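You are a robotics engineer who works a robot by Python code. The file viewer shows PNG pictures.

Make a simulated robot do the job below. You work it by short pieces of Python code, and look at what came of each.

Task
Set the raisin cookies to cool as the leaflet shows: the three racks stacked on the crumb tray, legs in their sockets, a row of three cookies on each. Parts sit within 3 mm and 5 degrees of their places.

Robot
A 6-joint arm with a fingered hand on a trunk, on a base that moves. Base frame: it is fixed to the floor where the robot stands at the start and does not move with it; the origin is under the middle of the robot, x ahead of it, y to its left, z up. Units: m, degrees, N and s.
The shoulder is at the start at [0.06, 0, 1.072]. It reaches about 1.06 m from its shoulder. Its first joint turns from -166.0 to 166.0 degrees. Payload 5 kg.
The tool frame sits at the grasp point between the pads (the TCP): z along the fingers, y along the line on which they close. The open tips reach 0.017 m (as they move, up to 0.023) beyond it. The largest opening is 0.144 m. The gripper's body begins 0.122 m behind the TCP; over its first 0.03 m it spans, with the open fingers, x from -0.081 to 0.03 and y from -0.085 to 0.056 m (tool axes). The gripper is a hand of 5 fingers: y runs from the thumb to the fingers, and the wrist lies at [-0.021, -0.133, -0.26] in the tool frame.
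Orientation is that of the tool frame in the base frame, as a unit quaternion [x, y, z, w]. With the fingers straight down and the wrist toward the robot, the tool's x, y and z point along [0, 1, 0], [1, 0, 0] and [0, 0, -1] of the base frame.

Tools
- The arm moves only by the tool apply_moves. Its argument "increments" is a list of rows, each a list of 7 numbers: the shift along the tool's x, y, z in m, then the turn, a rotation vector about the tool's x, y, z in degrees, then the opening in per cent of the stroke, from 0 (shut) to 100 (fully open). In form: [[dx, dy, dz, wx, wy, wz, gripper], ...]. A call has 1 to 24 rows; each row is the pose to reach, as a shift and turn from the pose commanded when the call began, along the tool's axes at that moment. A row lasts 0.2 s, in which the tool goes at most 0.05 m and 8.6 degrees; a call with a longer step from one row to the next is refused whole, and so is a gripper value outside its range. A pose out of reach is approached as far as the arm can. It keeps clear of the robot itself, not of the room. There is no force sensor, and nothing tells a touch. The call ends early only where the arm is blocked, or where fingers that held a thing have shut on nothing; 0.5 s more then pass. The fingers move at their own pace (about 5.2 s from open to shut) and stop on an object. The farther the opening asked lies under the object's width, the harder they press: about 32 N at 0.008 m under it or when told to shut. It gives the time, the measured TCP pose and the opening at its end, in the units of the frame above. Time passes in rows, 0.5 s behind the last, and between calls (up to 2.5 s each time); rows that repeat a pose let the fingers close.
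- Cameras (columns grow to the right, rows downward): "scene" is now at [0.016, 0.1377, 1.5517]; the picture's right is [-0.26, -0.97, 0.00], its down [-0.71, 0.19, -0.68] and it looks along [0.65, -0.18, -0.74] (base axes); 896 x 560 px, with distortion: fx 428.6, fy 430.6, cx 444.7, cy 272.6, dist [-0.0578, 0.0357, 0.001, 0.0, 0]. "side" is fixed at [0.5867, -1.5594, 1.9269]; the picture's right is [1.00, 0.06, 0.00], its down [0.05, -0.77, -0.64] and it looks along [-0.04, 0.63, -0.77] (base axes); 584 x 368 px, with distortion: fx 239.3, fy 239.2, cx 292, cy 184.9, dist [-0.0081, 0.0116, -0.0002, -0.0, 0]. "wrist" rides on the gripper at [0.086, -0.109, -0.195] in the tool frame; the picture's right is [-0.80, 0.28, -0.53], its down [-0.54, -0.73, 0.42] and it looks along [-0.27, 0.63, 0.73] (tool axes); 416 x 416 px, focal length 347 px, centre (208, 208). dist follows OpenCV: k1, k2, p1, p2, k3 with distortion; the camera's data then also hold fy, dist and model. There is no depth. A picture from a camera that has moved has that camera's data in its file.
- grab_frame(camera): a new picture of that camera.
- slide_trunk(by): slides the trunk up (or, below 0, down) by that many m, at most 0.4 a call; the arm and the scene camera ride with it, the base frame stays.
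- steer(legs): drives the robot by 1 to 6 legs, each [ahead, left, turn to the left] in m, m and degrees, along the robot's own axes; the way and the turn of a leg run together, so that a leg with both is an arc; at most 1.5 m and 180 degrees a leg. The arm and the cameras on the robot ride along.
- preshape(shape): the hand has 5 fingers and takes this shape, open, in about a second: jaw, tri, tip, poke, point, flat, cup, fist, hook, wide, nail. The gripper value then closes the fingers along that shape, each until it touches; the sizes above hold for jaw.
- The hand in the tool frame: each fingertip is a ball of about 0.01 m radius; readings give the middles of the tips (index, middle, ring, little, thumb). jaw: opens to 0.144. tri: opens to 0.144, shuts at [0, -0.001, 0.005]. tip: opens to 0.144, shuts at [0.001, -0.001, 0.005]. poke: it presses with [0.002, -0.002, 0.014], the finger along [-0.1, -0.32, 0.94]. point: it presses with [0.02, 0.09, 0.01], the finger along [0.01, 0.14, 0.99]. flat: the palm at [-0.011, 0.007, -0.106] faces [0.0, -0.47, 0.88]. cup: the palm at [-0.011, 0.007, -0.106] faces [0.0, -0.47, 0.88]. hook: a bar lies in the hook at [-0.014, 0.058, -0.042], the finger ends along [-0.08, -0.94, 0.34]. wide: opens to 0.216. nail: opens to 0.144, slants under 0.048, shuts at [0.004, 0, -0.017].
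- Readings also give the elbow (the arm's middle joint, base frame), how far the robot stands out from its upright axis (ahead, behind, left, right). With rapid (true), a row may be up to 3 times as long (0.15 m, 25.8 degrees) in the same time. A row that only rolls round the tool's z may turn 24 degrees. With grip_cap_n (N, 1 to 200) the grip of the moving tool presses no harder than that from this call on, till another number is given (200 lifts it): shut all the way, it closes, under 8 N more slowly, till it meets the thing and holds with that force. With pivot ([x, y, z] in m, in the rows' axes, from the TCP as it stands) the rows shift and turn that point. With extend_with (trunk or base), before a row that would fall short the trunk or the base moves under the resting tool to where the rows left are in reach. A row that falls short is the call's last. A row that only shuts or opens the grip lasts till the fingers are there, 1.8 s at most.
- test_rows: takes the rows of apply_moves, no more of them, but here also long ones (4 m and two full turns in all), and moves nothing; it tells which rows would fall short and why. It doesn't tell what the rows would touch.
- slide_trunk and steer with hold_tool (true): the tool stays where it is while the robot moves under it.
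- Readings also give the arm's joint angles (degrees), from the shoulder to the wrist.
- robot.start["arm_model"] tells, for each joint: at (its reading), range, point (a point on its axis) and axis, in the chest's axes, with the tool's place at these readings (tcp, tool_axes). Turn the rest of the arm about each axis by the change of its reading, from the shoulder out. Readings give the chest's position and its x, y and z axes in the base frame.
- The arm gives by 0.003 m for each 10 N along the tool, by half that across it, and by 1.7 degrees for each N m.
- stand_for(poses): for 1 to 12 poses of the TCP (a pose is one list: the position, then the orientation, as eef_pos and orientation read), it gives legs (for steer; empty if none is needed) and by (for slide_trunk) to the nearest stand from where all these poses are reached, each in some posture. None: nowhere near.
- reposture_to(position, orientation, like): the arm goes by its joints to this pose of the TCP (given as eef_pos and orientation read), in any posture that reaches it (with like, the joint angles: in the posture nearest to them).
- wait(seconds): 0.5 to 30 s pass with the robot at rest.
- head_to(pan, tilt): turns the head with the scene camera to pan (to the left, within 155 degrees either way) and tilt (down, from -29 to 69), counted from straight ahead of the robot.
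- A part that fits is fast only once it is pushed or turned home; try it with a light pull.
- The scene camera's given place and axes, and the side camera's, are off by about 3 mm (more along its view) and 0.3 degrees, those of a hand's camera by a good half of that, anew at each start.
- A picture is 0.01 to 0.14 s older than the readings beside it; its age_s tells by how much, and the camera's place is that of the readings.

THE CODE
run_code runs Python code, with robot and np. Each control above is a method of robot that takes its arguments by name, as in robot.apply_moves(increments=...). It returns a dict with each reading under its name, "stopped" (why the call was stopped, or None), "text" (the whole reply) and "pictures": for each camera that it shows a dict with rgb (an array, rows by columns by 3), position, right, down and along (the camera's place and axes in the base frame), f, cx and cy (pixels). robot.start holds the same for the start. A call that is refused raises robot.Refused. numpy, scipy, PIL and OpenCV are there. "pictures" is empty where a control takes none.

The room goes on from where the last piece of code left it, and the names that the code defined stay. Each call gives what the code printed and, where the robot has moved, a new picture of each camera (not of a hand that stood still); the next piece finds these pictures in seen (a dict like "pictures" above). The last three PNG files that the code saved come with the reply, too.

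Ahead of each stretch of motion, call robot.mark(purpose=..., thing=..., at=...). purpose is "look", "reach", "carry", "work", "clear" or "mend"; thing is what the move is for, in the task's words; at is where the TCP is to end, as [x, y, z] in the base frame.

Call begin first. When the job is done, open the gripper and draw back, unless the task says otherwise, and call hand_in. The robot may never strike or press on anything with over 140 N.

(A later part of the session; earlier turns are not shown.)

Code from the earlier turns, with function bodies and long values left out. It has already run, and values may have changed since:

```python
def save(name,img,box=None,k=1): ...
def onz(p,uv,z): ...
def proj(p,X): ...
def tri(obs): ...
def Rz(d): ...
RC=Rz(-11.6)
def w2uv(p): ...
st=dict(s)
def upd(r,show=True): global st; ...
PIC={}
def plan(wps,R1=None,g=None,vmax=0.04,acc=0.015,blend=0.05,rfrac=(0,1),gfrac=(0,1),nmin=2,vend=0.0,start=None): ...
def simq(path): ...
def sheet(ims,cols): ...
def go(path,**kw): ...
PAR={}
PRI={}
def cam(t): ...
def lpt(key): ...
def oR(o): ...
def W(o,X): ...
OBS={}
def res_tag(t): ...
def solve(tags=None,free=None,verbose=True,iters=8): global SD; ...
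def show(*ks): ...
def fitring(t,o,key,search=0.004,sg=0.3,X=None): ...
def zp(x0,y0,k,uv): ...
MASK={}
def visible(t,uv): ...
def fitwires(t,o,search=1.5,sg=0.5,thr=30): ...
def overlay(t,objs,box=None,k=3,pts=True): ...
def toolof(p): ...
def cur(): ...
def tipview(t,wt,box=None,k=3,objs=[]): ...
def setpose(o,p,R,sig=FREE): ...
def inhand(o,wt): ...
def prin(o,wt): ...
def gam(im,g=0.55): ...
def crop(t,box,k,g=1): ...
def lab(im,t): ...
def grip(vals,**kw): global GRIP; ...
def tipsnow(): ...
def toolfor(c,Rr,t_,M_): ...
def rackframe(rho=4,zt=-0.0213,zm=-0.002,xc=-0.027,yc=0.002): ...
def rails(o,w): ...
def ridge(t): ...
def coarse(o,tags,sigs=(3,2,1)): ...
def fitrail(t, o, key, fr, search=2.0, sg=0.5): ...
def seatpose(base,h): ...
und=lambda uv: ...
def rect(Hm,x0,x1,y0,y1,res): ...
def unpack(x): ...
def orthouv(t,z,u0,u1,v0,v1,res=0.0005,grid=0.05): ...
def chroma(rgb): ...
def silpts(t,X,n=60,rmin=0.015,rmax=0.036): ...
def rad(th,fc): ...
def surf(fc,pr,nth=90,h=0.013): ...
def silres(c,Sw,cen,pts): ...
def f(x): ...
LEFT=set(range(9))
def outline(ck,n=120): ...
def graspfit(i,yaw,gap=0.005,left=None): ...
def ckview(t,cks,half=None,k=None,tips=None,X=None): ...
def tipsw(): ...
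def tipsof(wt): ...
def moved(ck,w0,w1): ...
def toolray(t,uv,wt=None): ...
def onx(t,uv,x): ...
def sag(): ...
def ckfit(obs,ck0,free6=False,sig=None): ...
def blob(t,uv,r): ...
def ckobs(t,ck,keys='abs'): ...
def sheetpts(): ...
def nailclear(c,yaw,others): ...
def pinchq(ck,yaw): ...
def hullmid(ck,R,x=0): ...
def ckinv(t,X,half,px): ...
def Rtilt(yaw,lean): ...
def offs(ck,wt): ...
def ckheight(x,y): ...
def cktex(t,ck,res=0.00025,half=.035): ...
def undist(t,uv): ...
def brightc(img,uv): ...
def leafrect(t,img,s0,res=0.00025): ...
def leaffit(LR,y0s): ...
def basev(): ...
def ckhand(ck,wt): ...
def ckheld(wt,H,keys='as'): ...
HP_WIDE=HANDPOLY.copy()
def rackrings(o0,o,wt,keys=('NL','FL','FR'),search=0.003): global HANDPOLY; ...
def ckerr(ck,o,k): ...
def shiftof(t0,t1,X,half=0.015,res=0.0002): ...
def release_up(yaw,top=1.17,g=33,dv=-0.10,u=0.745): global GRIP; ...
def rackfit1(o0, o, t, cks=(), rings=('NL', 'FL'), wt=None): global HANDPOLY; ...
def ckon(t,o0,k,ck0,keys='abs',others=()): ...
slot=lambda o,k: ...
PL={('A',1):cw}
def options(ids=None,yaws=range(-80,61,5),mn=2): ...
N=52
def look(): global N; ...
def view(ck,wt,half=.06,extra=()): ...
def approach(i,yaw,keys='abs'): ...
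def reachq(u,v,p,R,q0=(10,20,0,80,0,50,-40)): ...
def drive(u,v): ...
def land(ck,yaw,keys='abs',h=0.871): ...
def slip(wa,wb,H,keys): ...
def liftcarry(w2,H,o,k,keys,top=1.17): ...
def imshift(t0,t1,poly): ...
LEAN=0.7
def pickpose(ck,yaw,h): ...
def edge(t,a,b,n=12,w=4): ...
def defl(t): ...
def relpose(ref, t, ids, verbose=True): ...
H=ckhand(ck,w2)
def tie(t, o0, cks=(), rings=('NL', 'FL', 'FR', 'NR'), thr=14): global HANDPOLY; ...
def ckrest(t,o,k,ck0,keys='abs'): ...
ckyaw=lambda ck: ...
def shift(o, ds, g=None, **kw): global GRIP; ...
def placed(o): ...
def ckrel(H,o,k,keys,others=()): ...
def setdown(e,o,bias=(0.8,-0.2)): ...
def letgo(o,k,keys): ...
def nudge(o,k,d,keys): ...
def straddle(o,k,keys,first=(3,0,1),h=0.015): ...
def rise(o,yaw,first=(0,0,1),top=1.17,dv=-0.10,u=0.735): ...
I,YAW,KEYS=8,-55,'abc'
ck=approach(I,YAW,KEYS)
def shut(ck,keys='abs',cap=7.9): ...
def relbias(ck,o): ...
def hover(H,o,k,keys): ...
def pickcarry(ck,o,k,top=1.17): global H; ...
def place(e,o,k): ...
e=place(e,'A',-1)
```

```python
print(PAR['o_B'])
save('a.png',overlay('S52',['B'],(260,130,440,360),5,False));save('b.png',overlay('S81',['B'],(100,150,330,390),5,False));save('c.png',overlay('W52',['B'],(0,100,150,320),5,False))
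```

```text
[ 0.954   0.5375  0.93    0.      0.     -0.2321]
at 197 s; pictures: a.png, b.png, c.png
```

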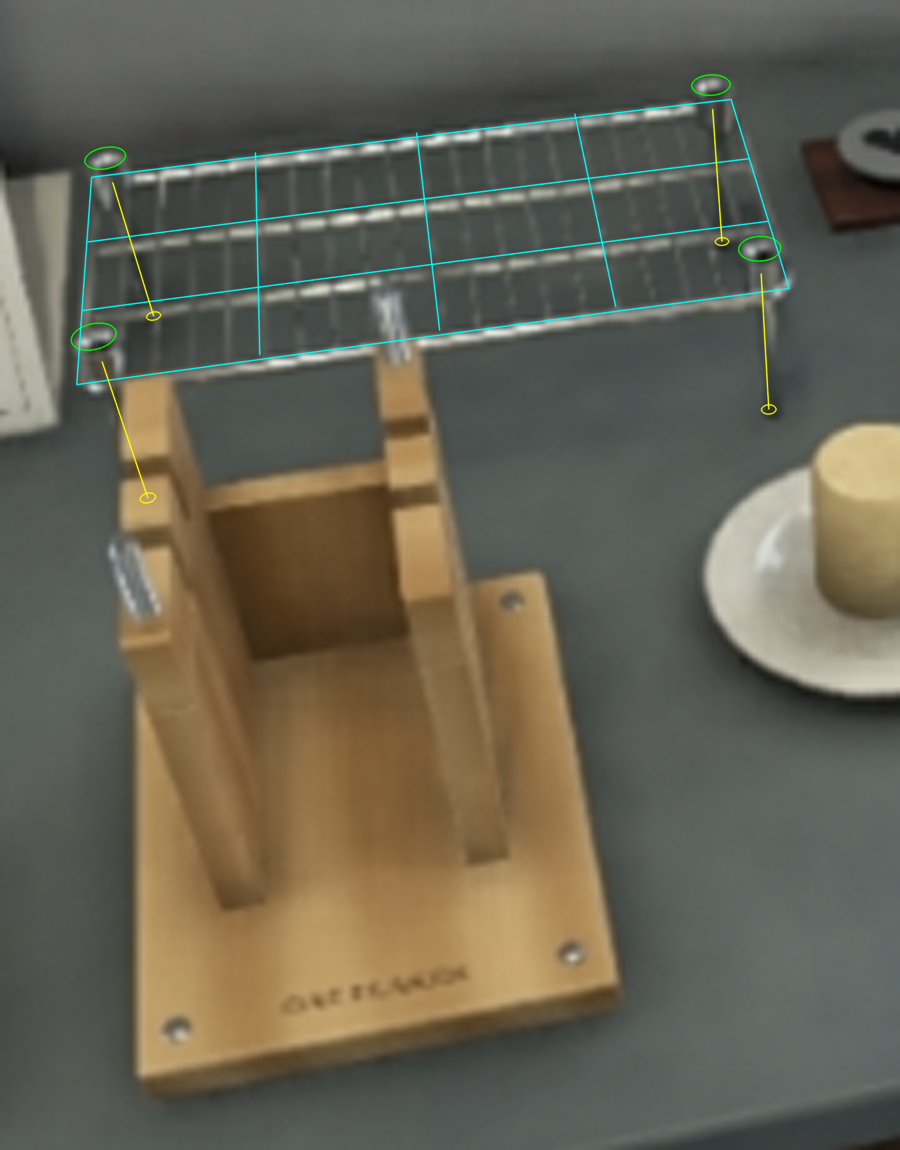

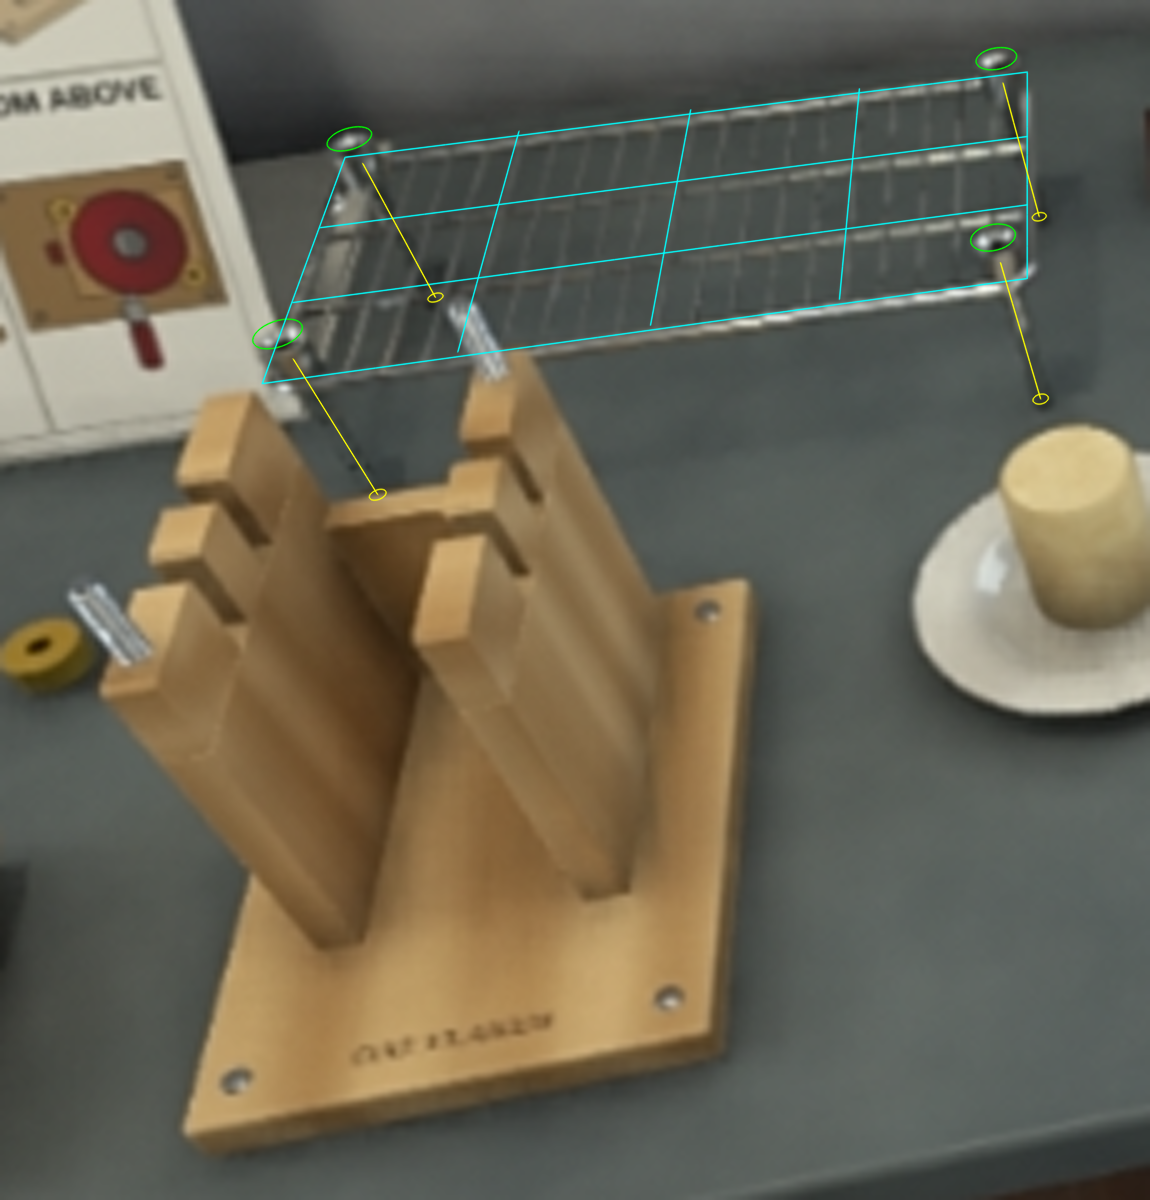

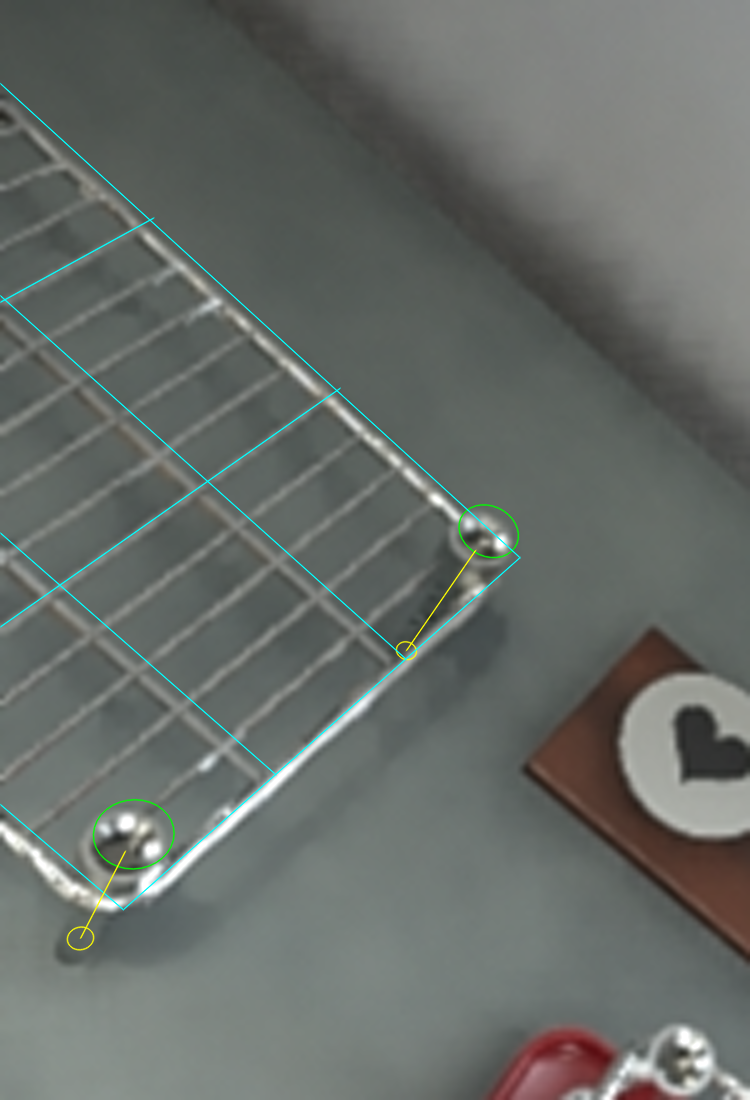

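```python
setpose('B',[0.9515,0.5385,0.9295],Rz(-13.3),[1,1,.0003,.0005,.0005,1])
for sr in(2.5,1.5):
    for t in['S52','W52','S81']:
        MASK.setdefault(t,[]);OBS[t]={};n=fitwires(t,'B',sr if t[0]=='W' else 1.5,thr=12)
        for k in('NR','FR'): fitring(t,'B',('ring',k),0.003,0.5)
    solve(['S52','W52','S81'],['o_B'])
show('o_B');print(w2uv(PAR['o_B'][:3]))
for nm,a,b in[('pin top',(385,290),(455,300)),('far right corner',(420,347),(528,352)),('far left',(168,376),(255,393)),('base far right',(542,572),(748,580))]:
    X,e=tri([(cam('S52'),zp(260,130,5,a)),(cam('S81'),zp(100,150,5,b))]);print(nm,w2uv(X).round(3),e)
print('leaflet foot',w2uv(onz(cam('S52'),zp(260,130,5,(55,428)),0.863)),w2uv(onz(cam('S52'),zp(260,130,5,(68,175)),0.863)))
GT,GM,ph=rackframe(rho=5,zt=-0.014,zm=-0.0015);print(ph)
pB,RB=toolfor(PAR['o_B'][:3],oR('B'),GT,GM);print(w2uv(pB),w2uv(pB+RB@[0,-.104,0]))
pS,RS=toolfor(*seatpose('A',0.009),GT,GM)
for v in(.36,.45,.5,.55): print(v,reachq(.06,v,pB,RB,(-20,30,0,70,-20,50,20)),reachq(.06,v,pS,RS))
print(basev())
```

```text
rms {'S52': 0.77, 'W52': 0.82, 'S81': 1.28}
rms {'S52': 0.74, 'W52': 0.88, 'S81': 0.96}
o_B [948.5  538.02 929.78  -0.     0.   -12.7 ] +- [0.21 0.1  0.09 0.03 0.03 0.1 ]
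[0.8209 0.7178 0.9298]
pin top [0.646 0.733 1.03 ] [0.0008, 0.0008]
far right corner [0.659 0.726 0.997] [0.0011, 0.0011]
far left [0.661 0.807 0.998] [0.0003, 0.0003]
base far right [0.673 0.699 0.874] [0.0002, 0.0002]
leaflet foot [0.8213 0.8829 0.863 ] [1.0119 0.8806 0.863 ]
5.676211792986591
[0.8195 0.746  0.9205] [0.7161 0.748  0.9102]
0.36 (array([-33.,  35.,   0.,  69., -42.,  48.,  39.]), np.float64(0.0)) (array([  6.,   3.,   0.,  98.,   5.,  44., -29.]), np.float64(0.0))
0.45 (array([-25.,  27.,   0.,  81., -36.,  40.,  34.]), np.float64(0.0)) (array([ 17.,   6.,   0.,  95.,  13.,  49., -45.]), np.float64(0.0))
0.5 (array([-21.,  24.,   0.,  85., -31.,  36.,  29.]), np.float64(0.0)) (array([ 22.,   9.,   0.,  92.,  16.,  53., -53.]), np.float64(0.0))
0.55 (array([-16.,  21.,   0.,  89., -25.,  33.,  22.]), np.float64(0.0)) (array([ 27.,  12.,   0.,  87.,  17.,  57., -59.]), np.float64(0.0))
[0.0616 0.3578]
at 197 s; pictures: none, as the robot has not moved
```

```python
robot.mark(purpose='reach',thing='second rack',at=pB.tolist())
p,R=cur()
pa=plan([p+[0,0,.075],pB+[0,0,.10]+RC@[0,-.05,0],pB+[0,0,.055]],RB,vmax=0.045,acc=0.010,rfrac=(0.2,1),blend=0.04)
print(simq(pa)[::3])
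r=go(pa)
r=upd(robot.preshape(shape='wide'),show=False);GRIP=100;print(r['t'],r['grip_width'])
wt=look();HANDPOLY=HP_WIDE
for k in(1,0,-1): ckrest('S%d'%N,'A',k,PL[('A',k)],'as' if k==1 else 'abc')
save('a.png',overlay(wt,['B'],None,2,False));save('b.png',overlay('S%d'%N,['B'],(130,100,530,280),4,False))
```

```text
[[ 16.  11.   0.  97.   8.  42. -41.   0.]
 [ 13.   9.   0.  90.   0.  52. -36.   0.]
 [ -1.  10.   0.  89. -12.  50. -15.   0.]
 [-14.  16.   0.  82. -24.  51.   5.   0.]
 [-25.  25.   0.  69. -34.  57.  19.   0.]
 [-31.  32.   0.  62. -39.  57.  28.   0.]
 [-33.  34.   0.  62. -41.  55.  32.   0.]]
t 201.2 rows 19 pos [0.9526, 0.5665, 0.9724] err mm [-0.5  0.9 -1.9] rot err [0.07 0.31 0.25] w 0.0455 q [-32.2, 33.9, 0.0, 62.3, -39.9, 55.3, 31.3] chest [0.133, 0.3398, 0.9512]
202.1 0.2051
code73:19: RuntimeWarning: invalid value encountered in divide
  w=np.clip((0.75*hi+0.25*lo-v)/(0.35*(hi-lo)+1e-6),0,1)*m;uv=np.array([(w*x).sum(),(w*y).sum()])/w.sum()
Traceback (most recent call last):
  File "code120", line 9, in <module>
    for k in(1,0,-1): ckrest('S%d'%N,'A',k,PL[('A',k)],'as' if k==1 else 'abc')
                      ~~~~~~^^^^^^^^^^^^^^^^^^^^^^^^^^^^^^^^^^^^^^^^^^^^^^^^^^^
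  File "code106", line 26, in ckrest
    for _ in range(2): ck0=ckfit(ckobs(t,ck0,keys),ck0)
                                 ~~~~~^^^^^^^^^^^^
  File "code73", line 24, in ckobs
    X=ck[0]+ck[1]@CF[k];sc=c['f']/((X-c['position'])@c['along']);o.append((t,k,blob(t,proj(c,X)[0],max(2.2,sc*(0.0035 if k=='s' else 0.005)))))
                                                                               ~~~~^^^^^^^^^^^^^^^^^^^^^^^^^^^^^^^^^^^^^^^^^^^^^^^^^^^^^^^^^^
  File "code73", line 18, in blob
    y,x=np.mgrid[int(uv[1]-r-1):int(uv[1]+r+2),int(uv[0]-r-1):int(uv[0]+r+2)];m=np.hypot(x-uv[0],y-uv[1])<=r;v=im[y,x];hi=np.percentile(v[m],80);lo=v[m].min()
                 ~~~^^^^^^^^^^^
ValueError: cannot convert float NaN to integer
at 202 s; pictures: scene, wrist, side
```

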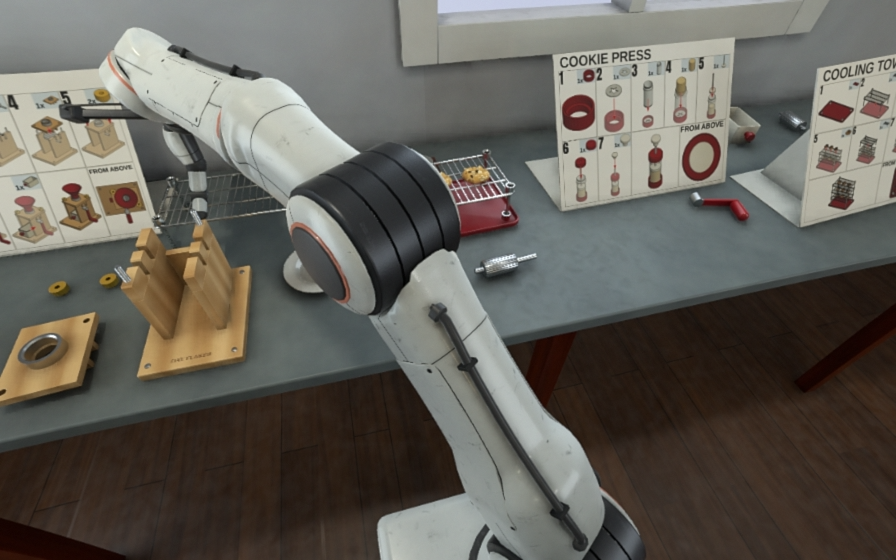

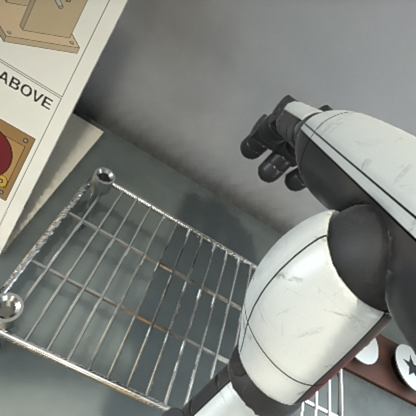

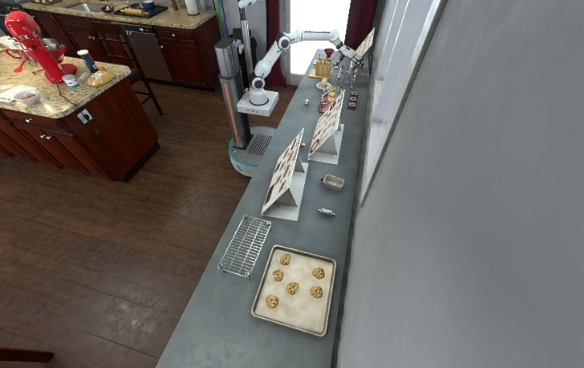

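```python
ckrest('S%d'%N,'A',-1,PL[('A',-1)],'abc')
tie(wt,'B')
def gorel(wt,wps,R1,**kw):
    # plan from the pose corrected by the picture; the rows are the same increments
    p,R=toolof(PIC[wt]);pc,Rc=cur();gk={k:kw.pop(k) for k in('grip_cap_n',) if k in kw};Q=Rc@R.T
    return go([(pc+Q@(a-p),Q@b,g) for a,b,g in plan(wps,R1,start=(p,R),**kw)],**gk)
r=gorel(wt,[pB+[0,0,.025],pB],RB,g=76,nmin=9,gfrac=(0,0.5),vmax=.012,blend=.01,grip_cap_n=24)
wt=look();tie(wt,'B');rails('B',wt);prin('B',wt);print(st['fingertips'])
save('a.png',tipview(wt,wt,None,3,['B']))
```

```text
cookie -1 [-0.9  0.9 -0. ] yaw 67.8
W82 tied 41 56 med res 0.48 moved [-1.4 -0.3  0.2] [0.25 0.1  0.43]
t 204.3 rows 9 pos [0.9549, 0.5668, 0.9189] err mm [-0.3  0.5 -0.6] rot err [-0.24 -0.1   0.25] w 0.1652 q [-32.5, 34.8, 0.0, 68.5, -42.6, 48.0, 39.6] chest [0.1331, 0.3398, 0.9512]
W83 tied 39 51 med res 0.43 moved [-2.2  0.3  1.8] [ 0.12 -0.14  0.39]
B thumb [-65.8 -13.3] index [73.4  2.3] middle [73.3  0.3] ring [73.2 -1.6] feet z [0.8614, 0.8614, 0.8614, 0.8614]
in hand [-28.2   3.9 -10.2] [ 6.08 -4.72  0.48]
[[0.0087, 0.0921, -0.0012], [-0.0154, 0.0919, -0.0006], [-0.0398, 0.0925, -0.006], [-0.0604, 0.0887, -0.0329], [0.0001, -0.093, -0.0032]]
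at 204 s; pictures: scene, wrist, side, a.png
```

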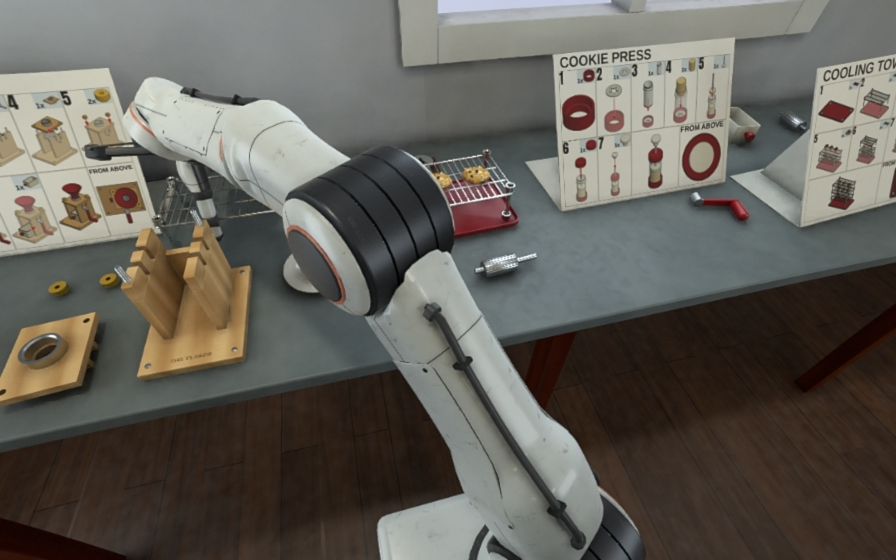

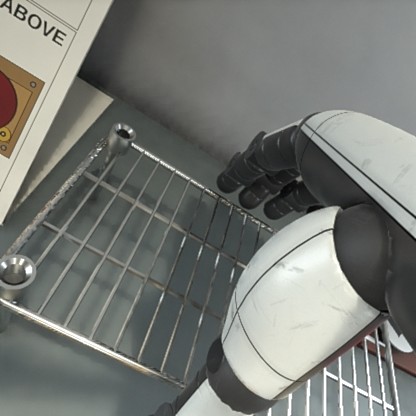

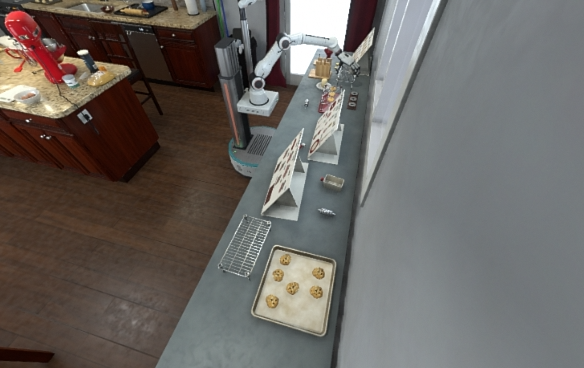

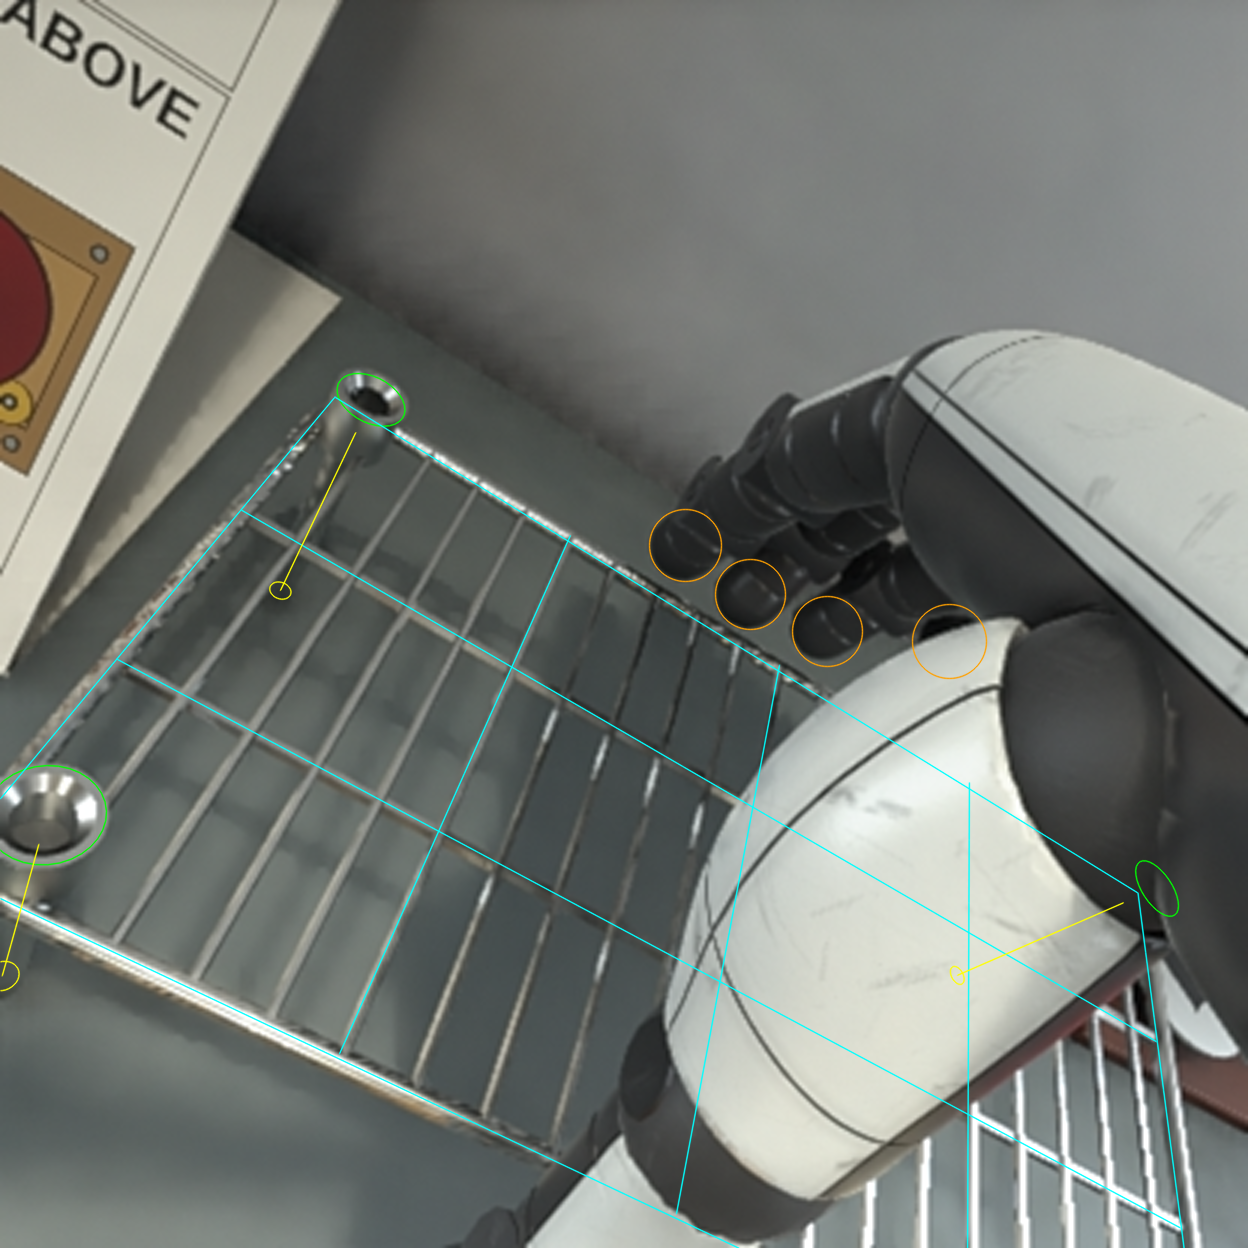

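```python
def fitheld(o,t,t0=None,R0=None,sig=(.004,.004,.004,.04,.04,.04),thr=14,tags=None,docoarse=True):
    global HANDPOLY
    HANDPOLY=HP_WIDE;p,R=toolof(PIC[t]);setpose(o,p+R@t0,R@R0,list(sig));OBS[t]={};MASK[t]=[]
    if docoarse:
        PRI['o_'+o]=(PRI['o_'+o][0],np.ones(6));coarse(o,[t]);PRI['o_'+o]=(PRI['o_'+o][0],np.array(sig))
    for sr in(3,2,1.5):
        n=fitwires(t,o,sr,sg=0.5,thr=thr)
        for k in('NL','FL'):
            X=W(o,lpt(('ring',k)))
            if visible(t,proj(cam(t),X+np.array([[.005,0,0],[-.005,0,0],[0,.005,0],[0,-.005,0]]))).all(): fitring(t,o,('ring',k),0.003 if sr>2 else .002,0.4)
        if sr<3:
            for key in [('R',1),('R',-1)]: fitrail(t,o,key,(np.arange(1,18)+.5)/20)
            for key in [('E',1),('E',-1)]: fitrail(t,o,key,[.2,.27,.42,.5,.58,.74,.82])
        solve([t],['o_'+o],verbose=False)
    print(n,'med res',np.median(abs(np.concatenate(res_tag(t)))).round(2));show('o_'+o);rails(o,t);prin(o,t)
t_,M_=inhand('B',wt)
r=upd(robot.apply_moves(increments=[[-0.001,0.0015,0.0025,0,0,0,g] for g in(72,50)],grip_cap_n=24),show=False);GRIP=50
print(r['t'],r['stopped'],r['grip_width'],r['fingertips'],tipsnow().round(4),sag())
wt=look();fitheld('B%d'%N,wt,t_-[-.001,.0015,.0025],M_)
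save('a.png',tipview(wt,wt,None,3,['B%d'%N]))
```

```text
205.8 None 0.1421 [[0.0083, 0.0821, 0.0048], [-0.0155, 0.0778, 0.0048], [-0.0388, 0.0795, -0.0001], [-0.0616, 0.072, -0.0226], [0.0001, -0.0871, 0.0005]] [[ 0.007   0.0805  0.0049]
 [-0.0176  0.0766  0.0055]
 [-0.0408  0.0772  0.0007]
 [-0.0627  0.0706 -0.022 ]
 [-0.0008 -0.0886  0.0004]] [-1.5 -1.9  0.7]
39 med res 0.36
o_B84 [949.51 538.26 927.54   0.1    0.12 -13.13] +- [0.21 0.07 0.47 0.25 0.17 0.08]
B84 thumb [-69.7 -15.3] index [69.4  1.4] middle [69.3 -0.6] ring [69.3 -2.4] feet z [0.8596, 0.8593, 0.8588, 0.8591]
in hand [-27.8  -0.  -11.5] [ 6.51 -4.54  0.41]
at 206 s; pictures: scene, wrist, side, a.png
```

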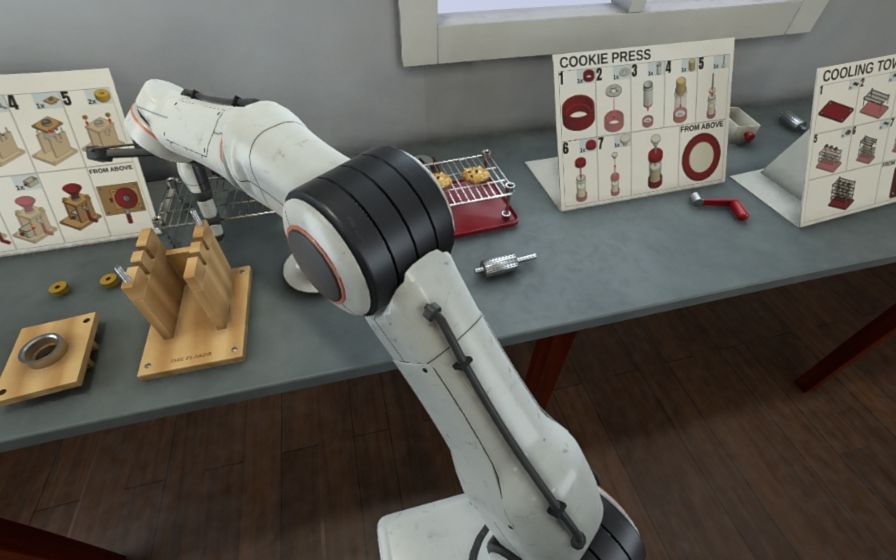

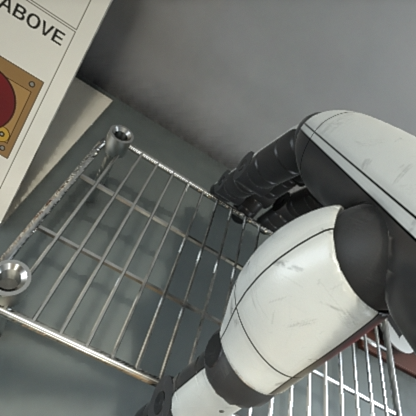

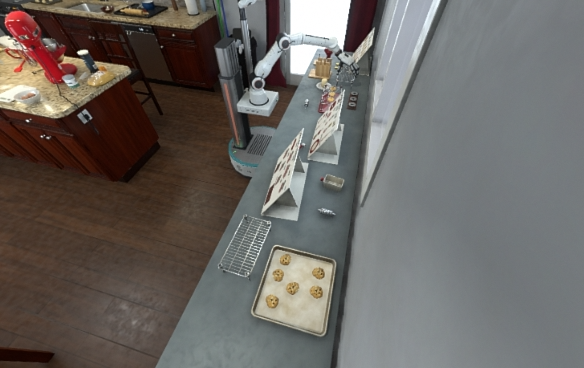

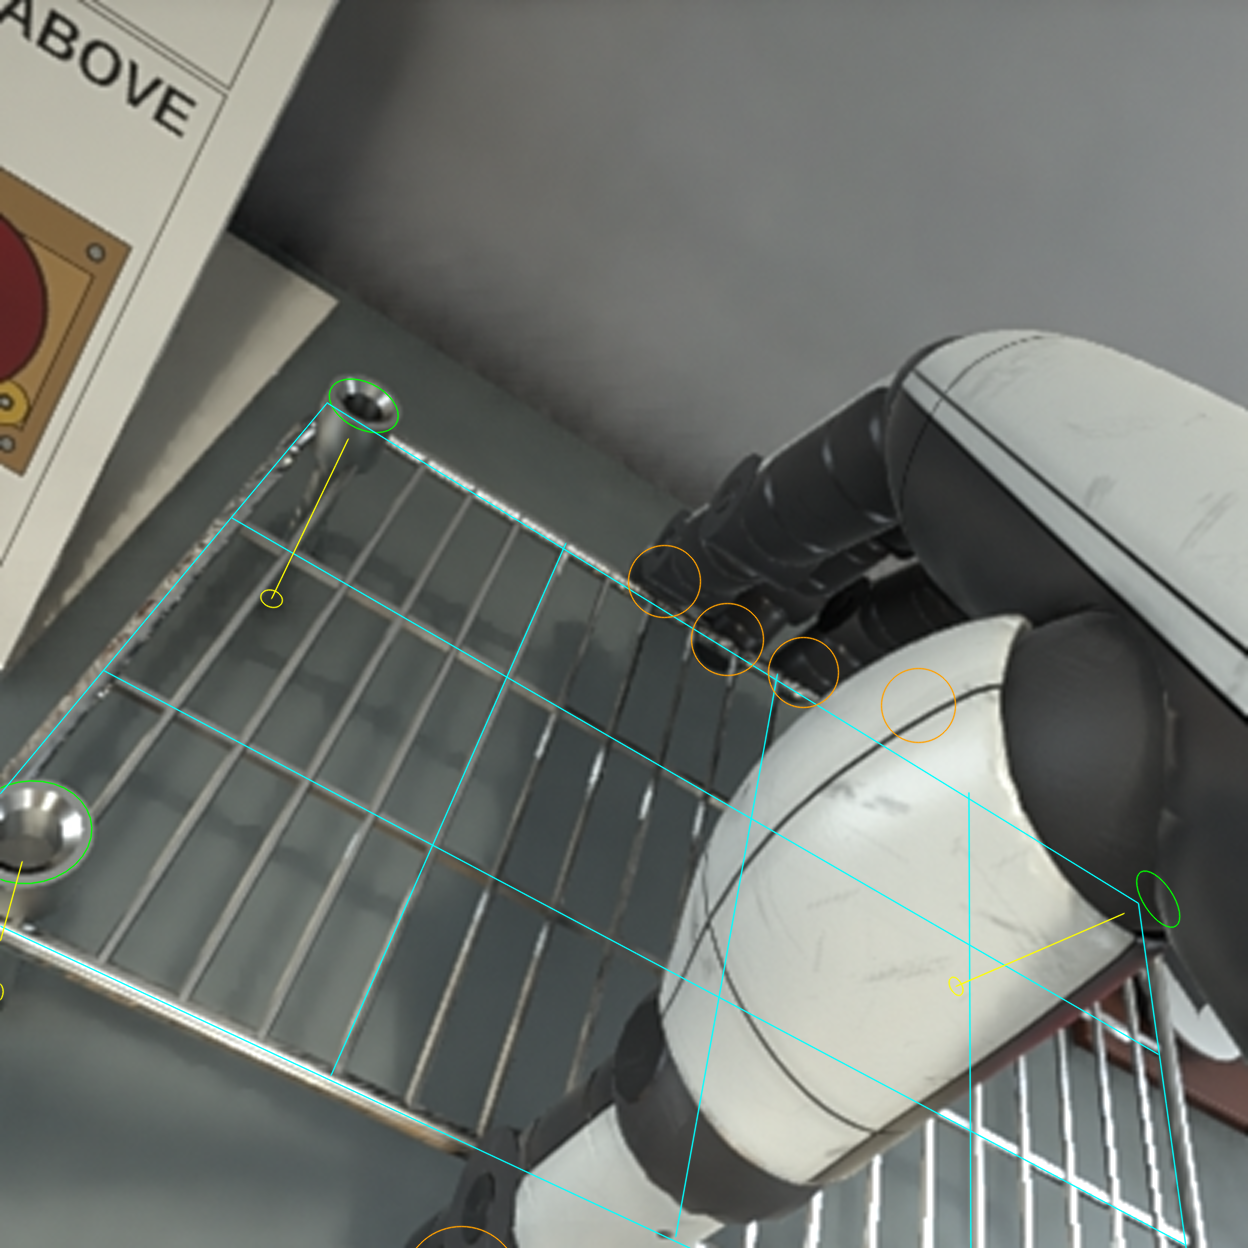

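```python
t_,M_=inhand('B84','W84')
r=upd(robot.apply_moves(increments=[[0,0,0,0,0,0,72],[0,-0.0025,0,0,0,0,72],[0,-0.0042,0,0,0,0,72]],grip_cap_n=24),show=False);GRIP=72
wt=look();fitheld('B%d'%N,wt,t_+[0,.004,0],M_);t_,M_=inhand('B%d'%N,wt);print(r['t'],r['fingertips'])
```

```text
38 med res 0.42
o_B85 [944.2  539.36 927.53   0.43   0.04 -12.87] +- [0.22 0.08 0.42 0.23 0.17 0.08]
B85 thumb [-68.1 -15.8] index [71.1 -0.5] middle [71.1 -2.3] ring [71.1 -3.9] feet z [0.8602, 0.8601, 0.8582, 0.8583]
in hand [-27.6   1.7 -12.4] [ 6.01 -4.06  0.2 ]
207.8 [[0.0093, 0.093, -0.0012], [-0.0157, 0.0878, 0.0031], [-0.0387, 0.0891, -0.0031], [-0.0622, 0.0858, -0.0304], [0.0003, -0.089, 0.0007]]
at 208 s; pictures: scene, wrist, side
```

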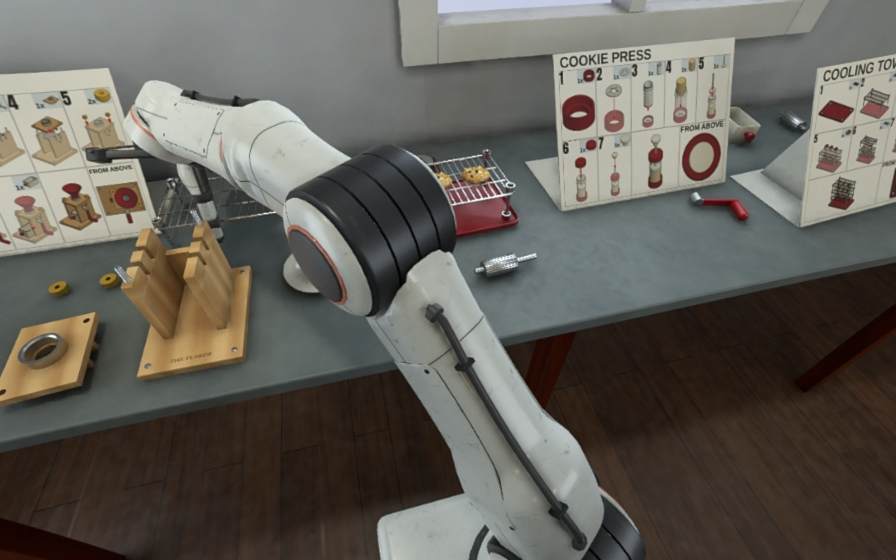

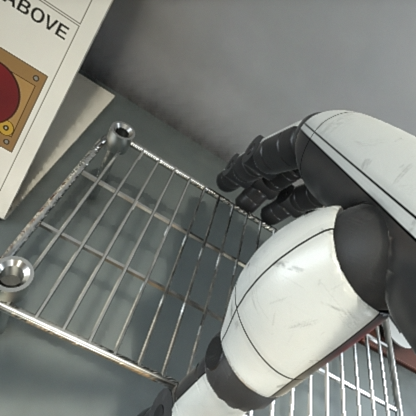

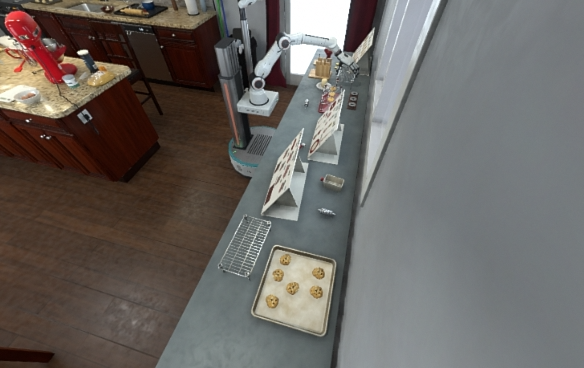

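```python
for n in(8,11,20,23):
    a,b=inhand('A%d'%n,'W%d'%n);ob=OBS.get('W%d'%n);fitheld('Z%d'%n,'W%d'%n,a,b,thr=25,docoarse=False);print(PIC['W%d'%n]['st']['fingertips']);OBS['W%d'%n]=ob
save('a.png',sheet([lab(crop('W%d'%n,(100,140,310,416),3,.6),str(n)) for n in(20,23,11,83,84,85)],3))
for a,b in[('S83','S84'),('S84','S85')]: print([shiftof(a,b,W('B',lpt(('ring',k))),.014) for k in('NL','FL')])
```

```text
52 med res 0.14
o_Z8 [512.32 -99.77 930.46   0.03   0.19  -8.33] +- [0.16 0.05 0.31 0.15 0.17 0.06]
Z8 thumb [-70.6 -18.8] index [68.9 -7.7] middle [69.  -7.7] ring [69.2 -7.7] feet z [0.8624, 0.862, 0.8618, 0.8623]
in hand [ -6.4  -0.7 -15.2] [ 4.54 -0.1  -0.35]
[[0.0081, 0.0853, 0.0024], [-0.0155, 0.0806, 0.0063], [-0.0391, 0.08, -0.0008], [-0.0612, 0.0773, -0.0252], [0.0, -0.0865, 0.0006]]
53 med res 0.12
o_Z11 [515.3  -98.88 930.5   -0.06   0.3  -10.08] +- [0.17 0.06 0.31 0.16 0.16 0.06]
Z11 thumb [-68.5 -11.3] index [71.   2.5] middle [70.7  2.4] ring [70.4  2.3] feet z [0.8624, 0.8617, 0.862, 0.8626]
in hand [-6.7  1.3 -6.5] [ 5.64 -0.24  0.73]
[[0.0088, 0.0817, 0.0045], [-0.0158, 0.0806, 0.0045], [-0.0394, 0.0814, 0.0003], [-0.0596, 0.0697, -0.0211], [0.0004, -0.0837, 0.0013]]
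45 med res 0.13
o_Z20 [ 525.99 -103.65  930.59   -0.19   -0.26  -11.26] +- [0.2  0.07 0.39 0.19 0.17 0.07]
Z20 thumb [-65.3 -18.5] index [73.6  0.1] middle [73.4 -1.9] ring [73.2 -3.7] feet z [0.8615, 0.8621, 0.8629, 0.8624]
in hand [-27.    4.1 -13.7] [ 7.29 -4.56  0.81]
[[0.0093, 0.0846, 0.0034], [-0.0154, 0.0813, 0.0056], [-0.0385, 0.0832, 0.0008], [-0.0608, 0.0768, -0.0252], [-0.0001, -0.0811, 0.0024]]
42 med res 0.16
o_Z23 [550.86 -75.11 972.82  -1.47  -4.4  -11.99] +- [0.22 0.08 0.49 0.24 0.21 0.07]
Z23 thumb [-68.5  -6.6] index [71.4  3.2] middle [70.9  0.6] ring [70.4 -1.7] feet z [0.8968, 0.9061, 0.9126, 0.9032]
in hand [-27.1   0.9  -7. ] [ 3.54 -5.82  1.38]
[[0.0087, 0.0824, 0.0035], [-0.0158, 0.0809, 0.0056], [-0.0388, 0.0799, 0.0013], [-0.0608, 0.0768, -0.0252], [-0.0013, -0.0821, 0.0024]]
[(array([-2.77,  0.37], dtype=float32), 0.98), (array([-2.68,  0.69], dtype=float32), 0.91)]
[(array([-2.64,  0.14], dtype=float32), 0.96), (array([-2.43,  0.75], dtype=float32), 0.96)]
at 208 s; pictures: a.png
```

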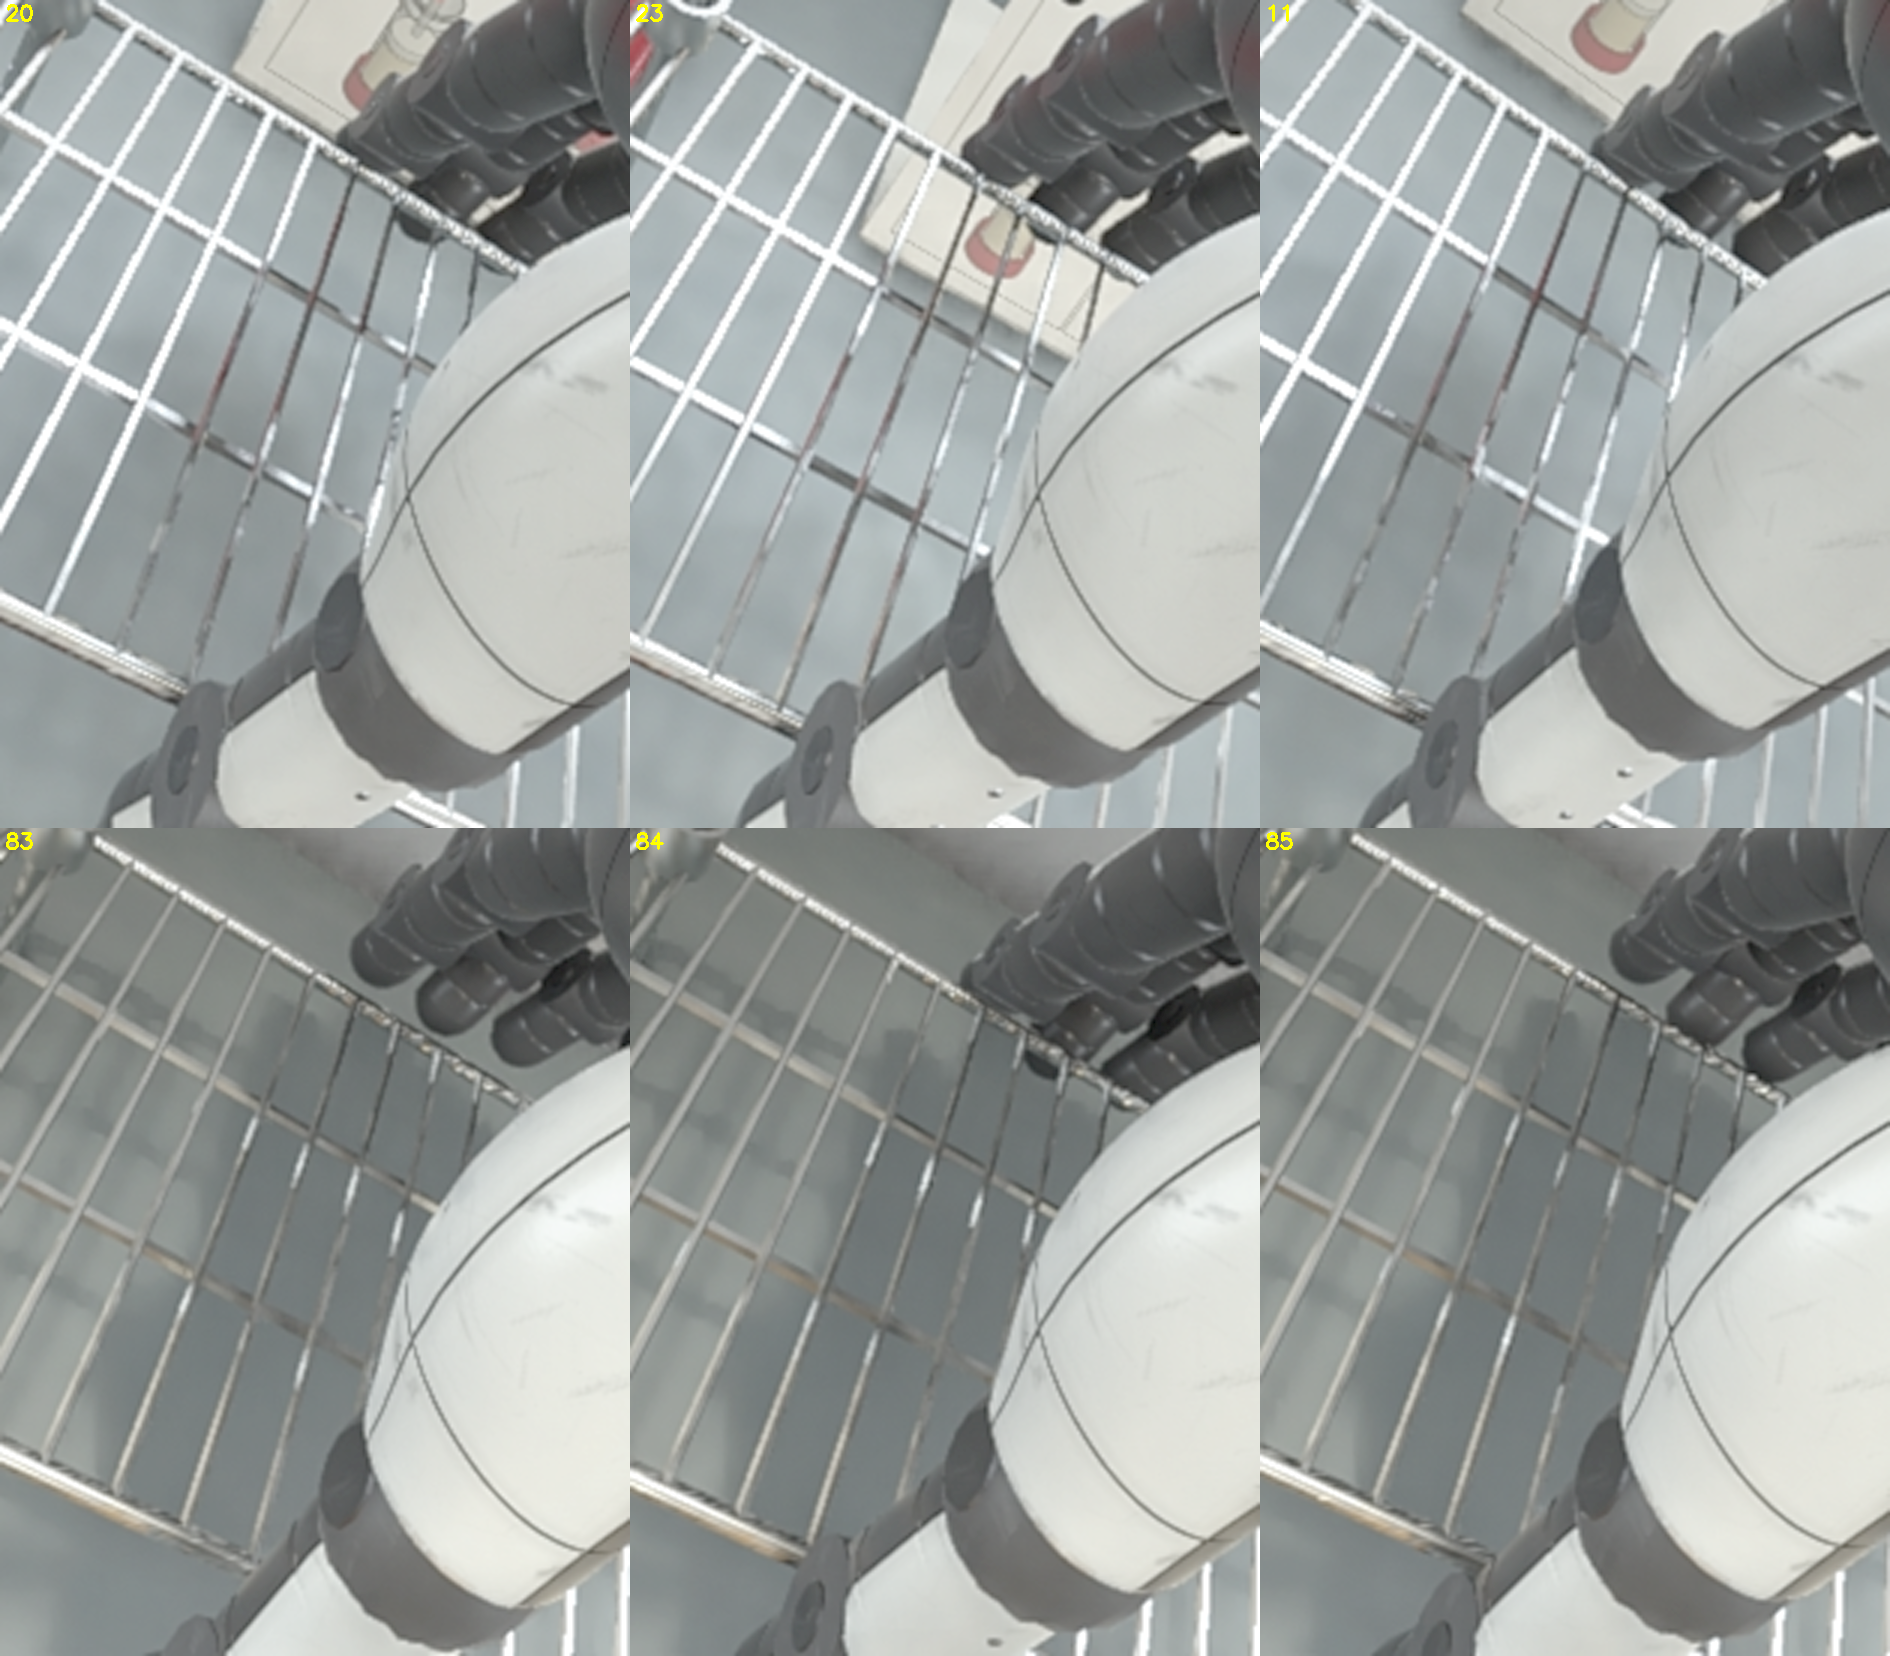

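```python
for n in(5,8,9,11,12,13,14,19,20,21,22,23,24,25,83,84,85):
    s_=PIC['W%d'%n]['st'];print(n,s_['t'],s_['grip_width'],(np.array(s_['fingertips'])[:,1]*1000).round(1),{k:v for k,v in s_.items() if 'cap' in k or 'squeez' in k})
print(list(st.keys()))
```

```text
5 13.3 0.1359 [ 81.8  77.5  78.8  72.9 -84.4] {}
8 20.9 0.1457 [ 85.3  80.6  80.   77.3 -86.5] {}
9 22.4 0.1325 [ 75.1  77.   76.1  72.1 -73.6] {}
11 26.4 0.142 [ 81.7  80.6  81.4  69.7 -83.7] {}
12 27.4 0.1425 [ 82.4  80.6  81.4  66.9 -84.3] {}
13 28.5 0.1423 [ 81.2  80.6  81.4  66.9 -82.9] {}
14 29.0 0.1423 [ 81.2  80.6  81.4  66.9 -82.9] {}
19 51.5 0.1675 [ 90.9  91.5  92.9  84.8 -93. ] {}
20 53.0 0.1377 [ 84.6  81.3  83.2  76.8 -81.1] {}
21 54.3 0.1385 [ 83.6  80.9  82.6  76.8 -82.3] {}
22 55.7 0.139 [ 82.4  80.9  80.8  76.8 -82.1] {}
23 56.5 0.1386 [ 82.4  80.9  79.9  76.8 -82.1] {}
24 60.0 0.1386 [ 82.4  80.4  79.9  76.8 -81.6] {}
25 61.4 0.1391 [ 81.4  80.4  79.9  76.8 -82.5] {}
83 204.3 0.1652 [ 92.1  91.9  92.5  88.7 -93. ] {}
84 205.8 0.1421 [ 82.1  77.8  79.5  72.  -87.1] {}
85 207.8 0.1553 [ 93.   87.8  89.1  85.8 -89. ] {}
['stopped', 'text', 't', 'eef_pos', 'orientation', 'grip_width', 'shape', 'fingertips', 'joint angles', 'elbow', 'trunk travel left (down, up)', 'robot x, y, heading', 'stands out', 'chest position', 'chest axes', 'head pan, tilt', 'pictures', 'arm_model', 'out of reach, approached as far as the arm can', "joints allow a turn about the tool's z of", 'stopped in row 5', 'stopped in row 4']
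at 208 s; pictures: none, as the robot has not moved
```

```python
r=upd(robot.apply_moves(increments=[[0,-0.0025,0,0,0,0,g] for g in(72,72,50)],grip_cap_n=10),show=False);GRIP=50
print(r['t'],r['stopped'],r['grip_width'],r['fingertips'],sag())
wt=look();fitheld('B%d'%N,wt,t_+[0,.001,0],M_);t_,M_=inhand('B%d'%N,wt);print([shiftof('S85','S86',W('B',lpt(('ring',k))),.014) for k in('NL','FL')])
save('a.png',sheet([lab(crop('W%d'%n,(100,140,310,416),3,.6),str(n)) for n in(20,84,86)],3))
```

```text
209.6 None 0.144 [[0.0088, 0.0854, 0.0035], [-0.0166, 0.0813, 0.0056], [-0.0398, 0.0815, 0.0006], [-0.0605, 0.0707, -0.0223], [0.0002, -0.085, 0.0016]] [-1.5  0.3  1.7]
32 med res 0.33
o_B86 [943.33 539.33 928.15   0.37  -0.63 -13.24] +- [0.23 0.08 0.52 0.27 0.18 0.09]
B86 thumb [-68.2 -13.7] index [71.2  0.7] middle [71.1 -1.2] ring [71. -3.] feet z [0.8599, 0.8613, 0.8597, 0.8583]
in hand [-28.3   1.6 -11. ] [ 5.59 -4.37  0.5 ]
[(array([-0.74,  0.61], dtype=float32), 0.97), (array([-0.46,  0.33], dtype=float32), 0.98)]
at 210 s; pictures: scene, wrist, side, a.png
```

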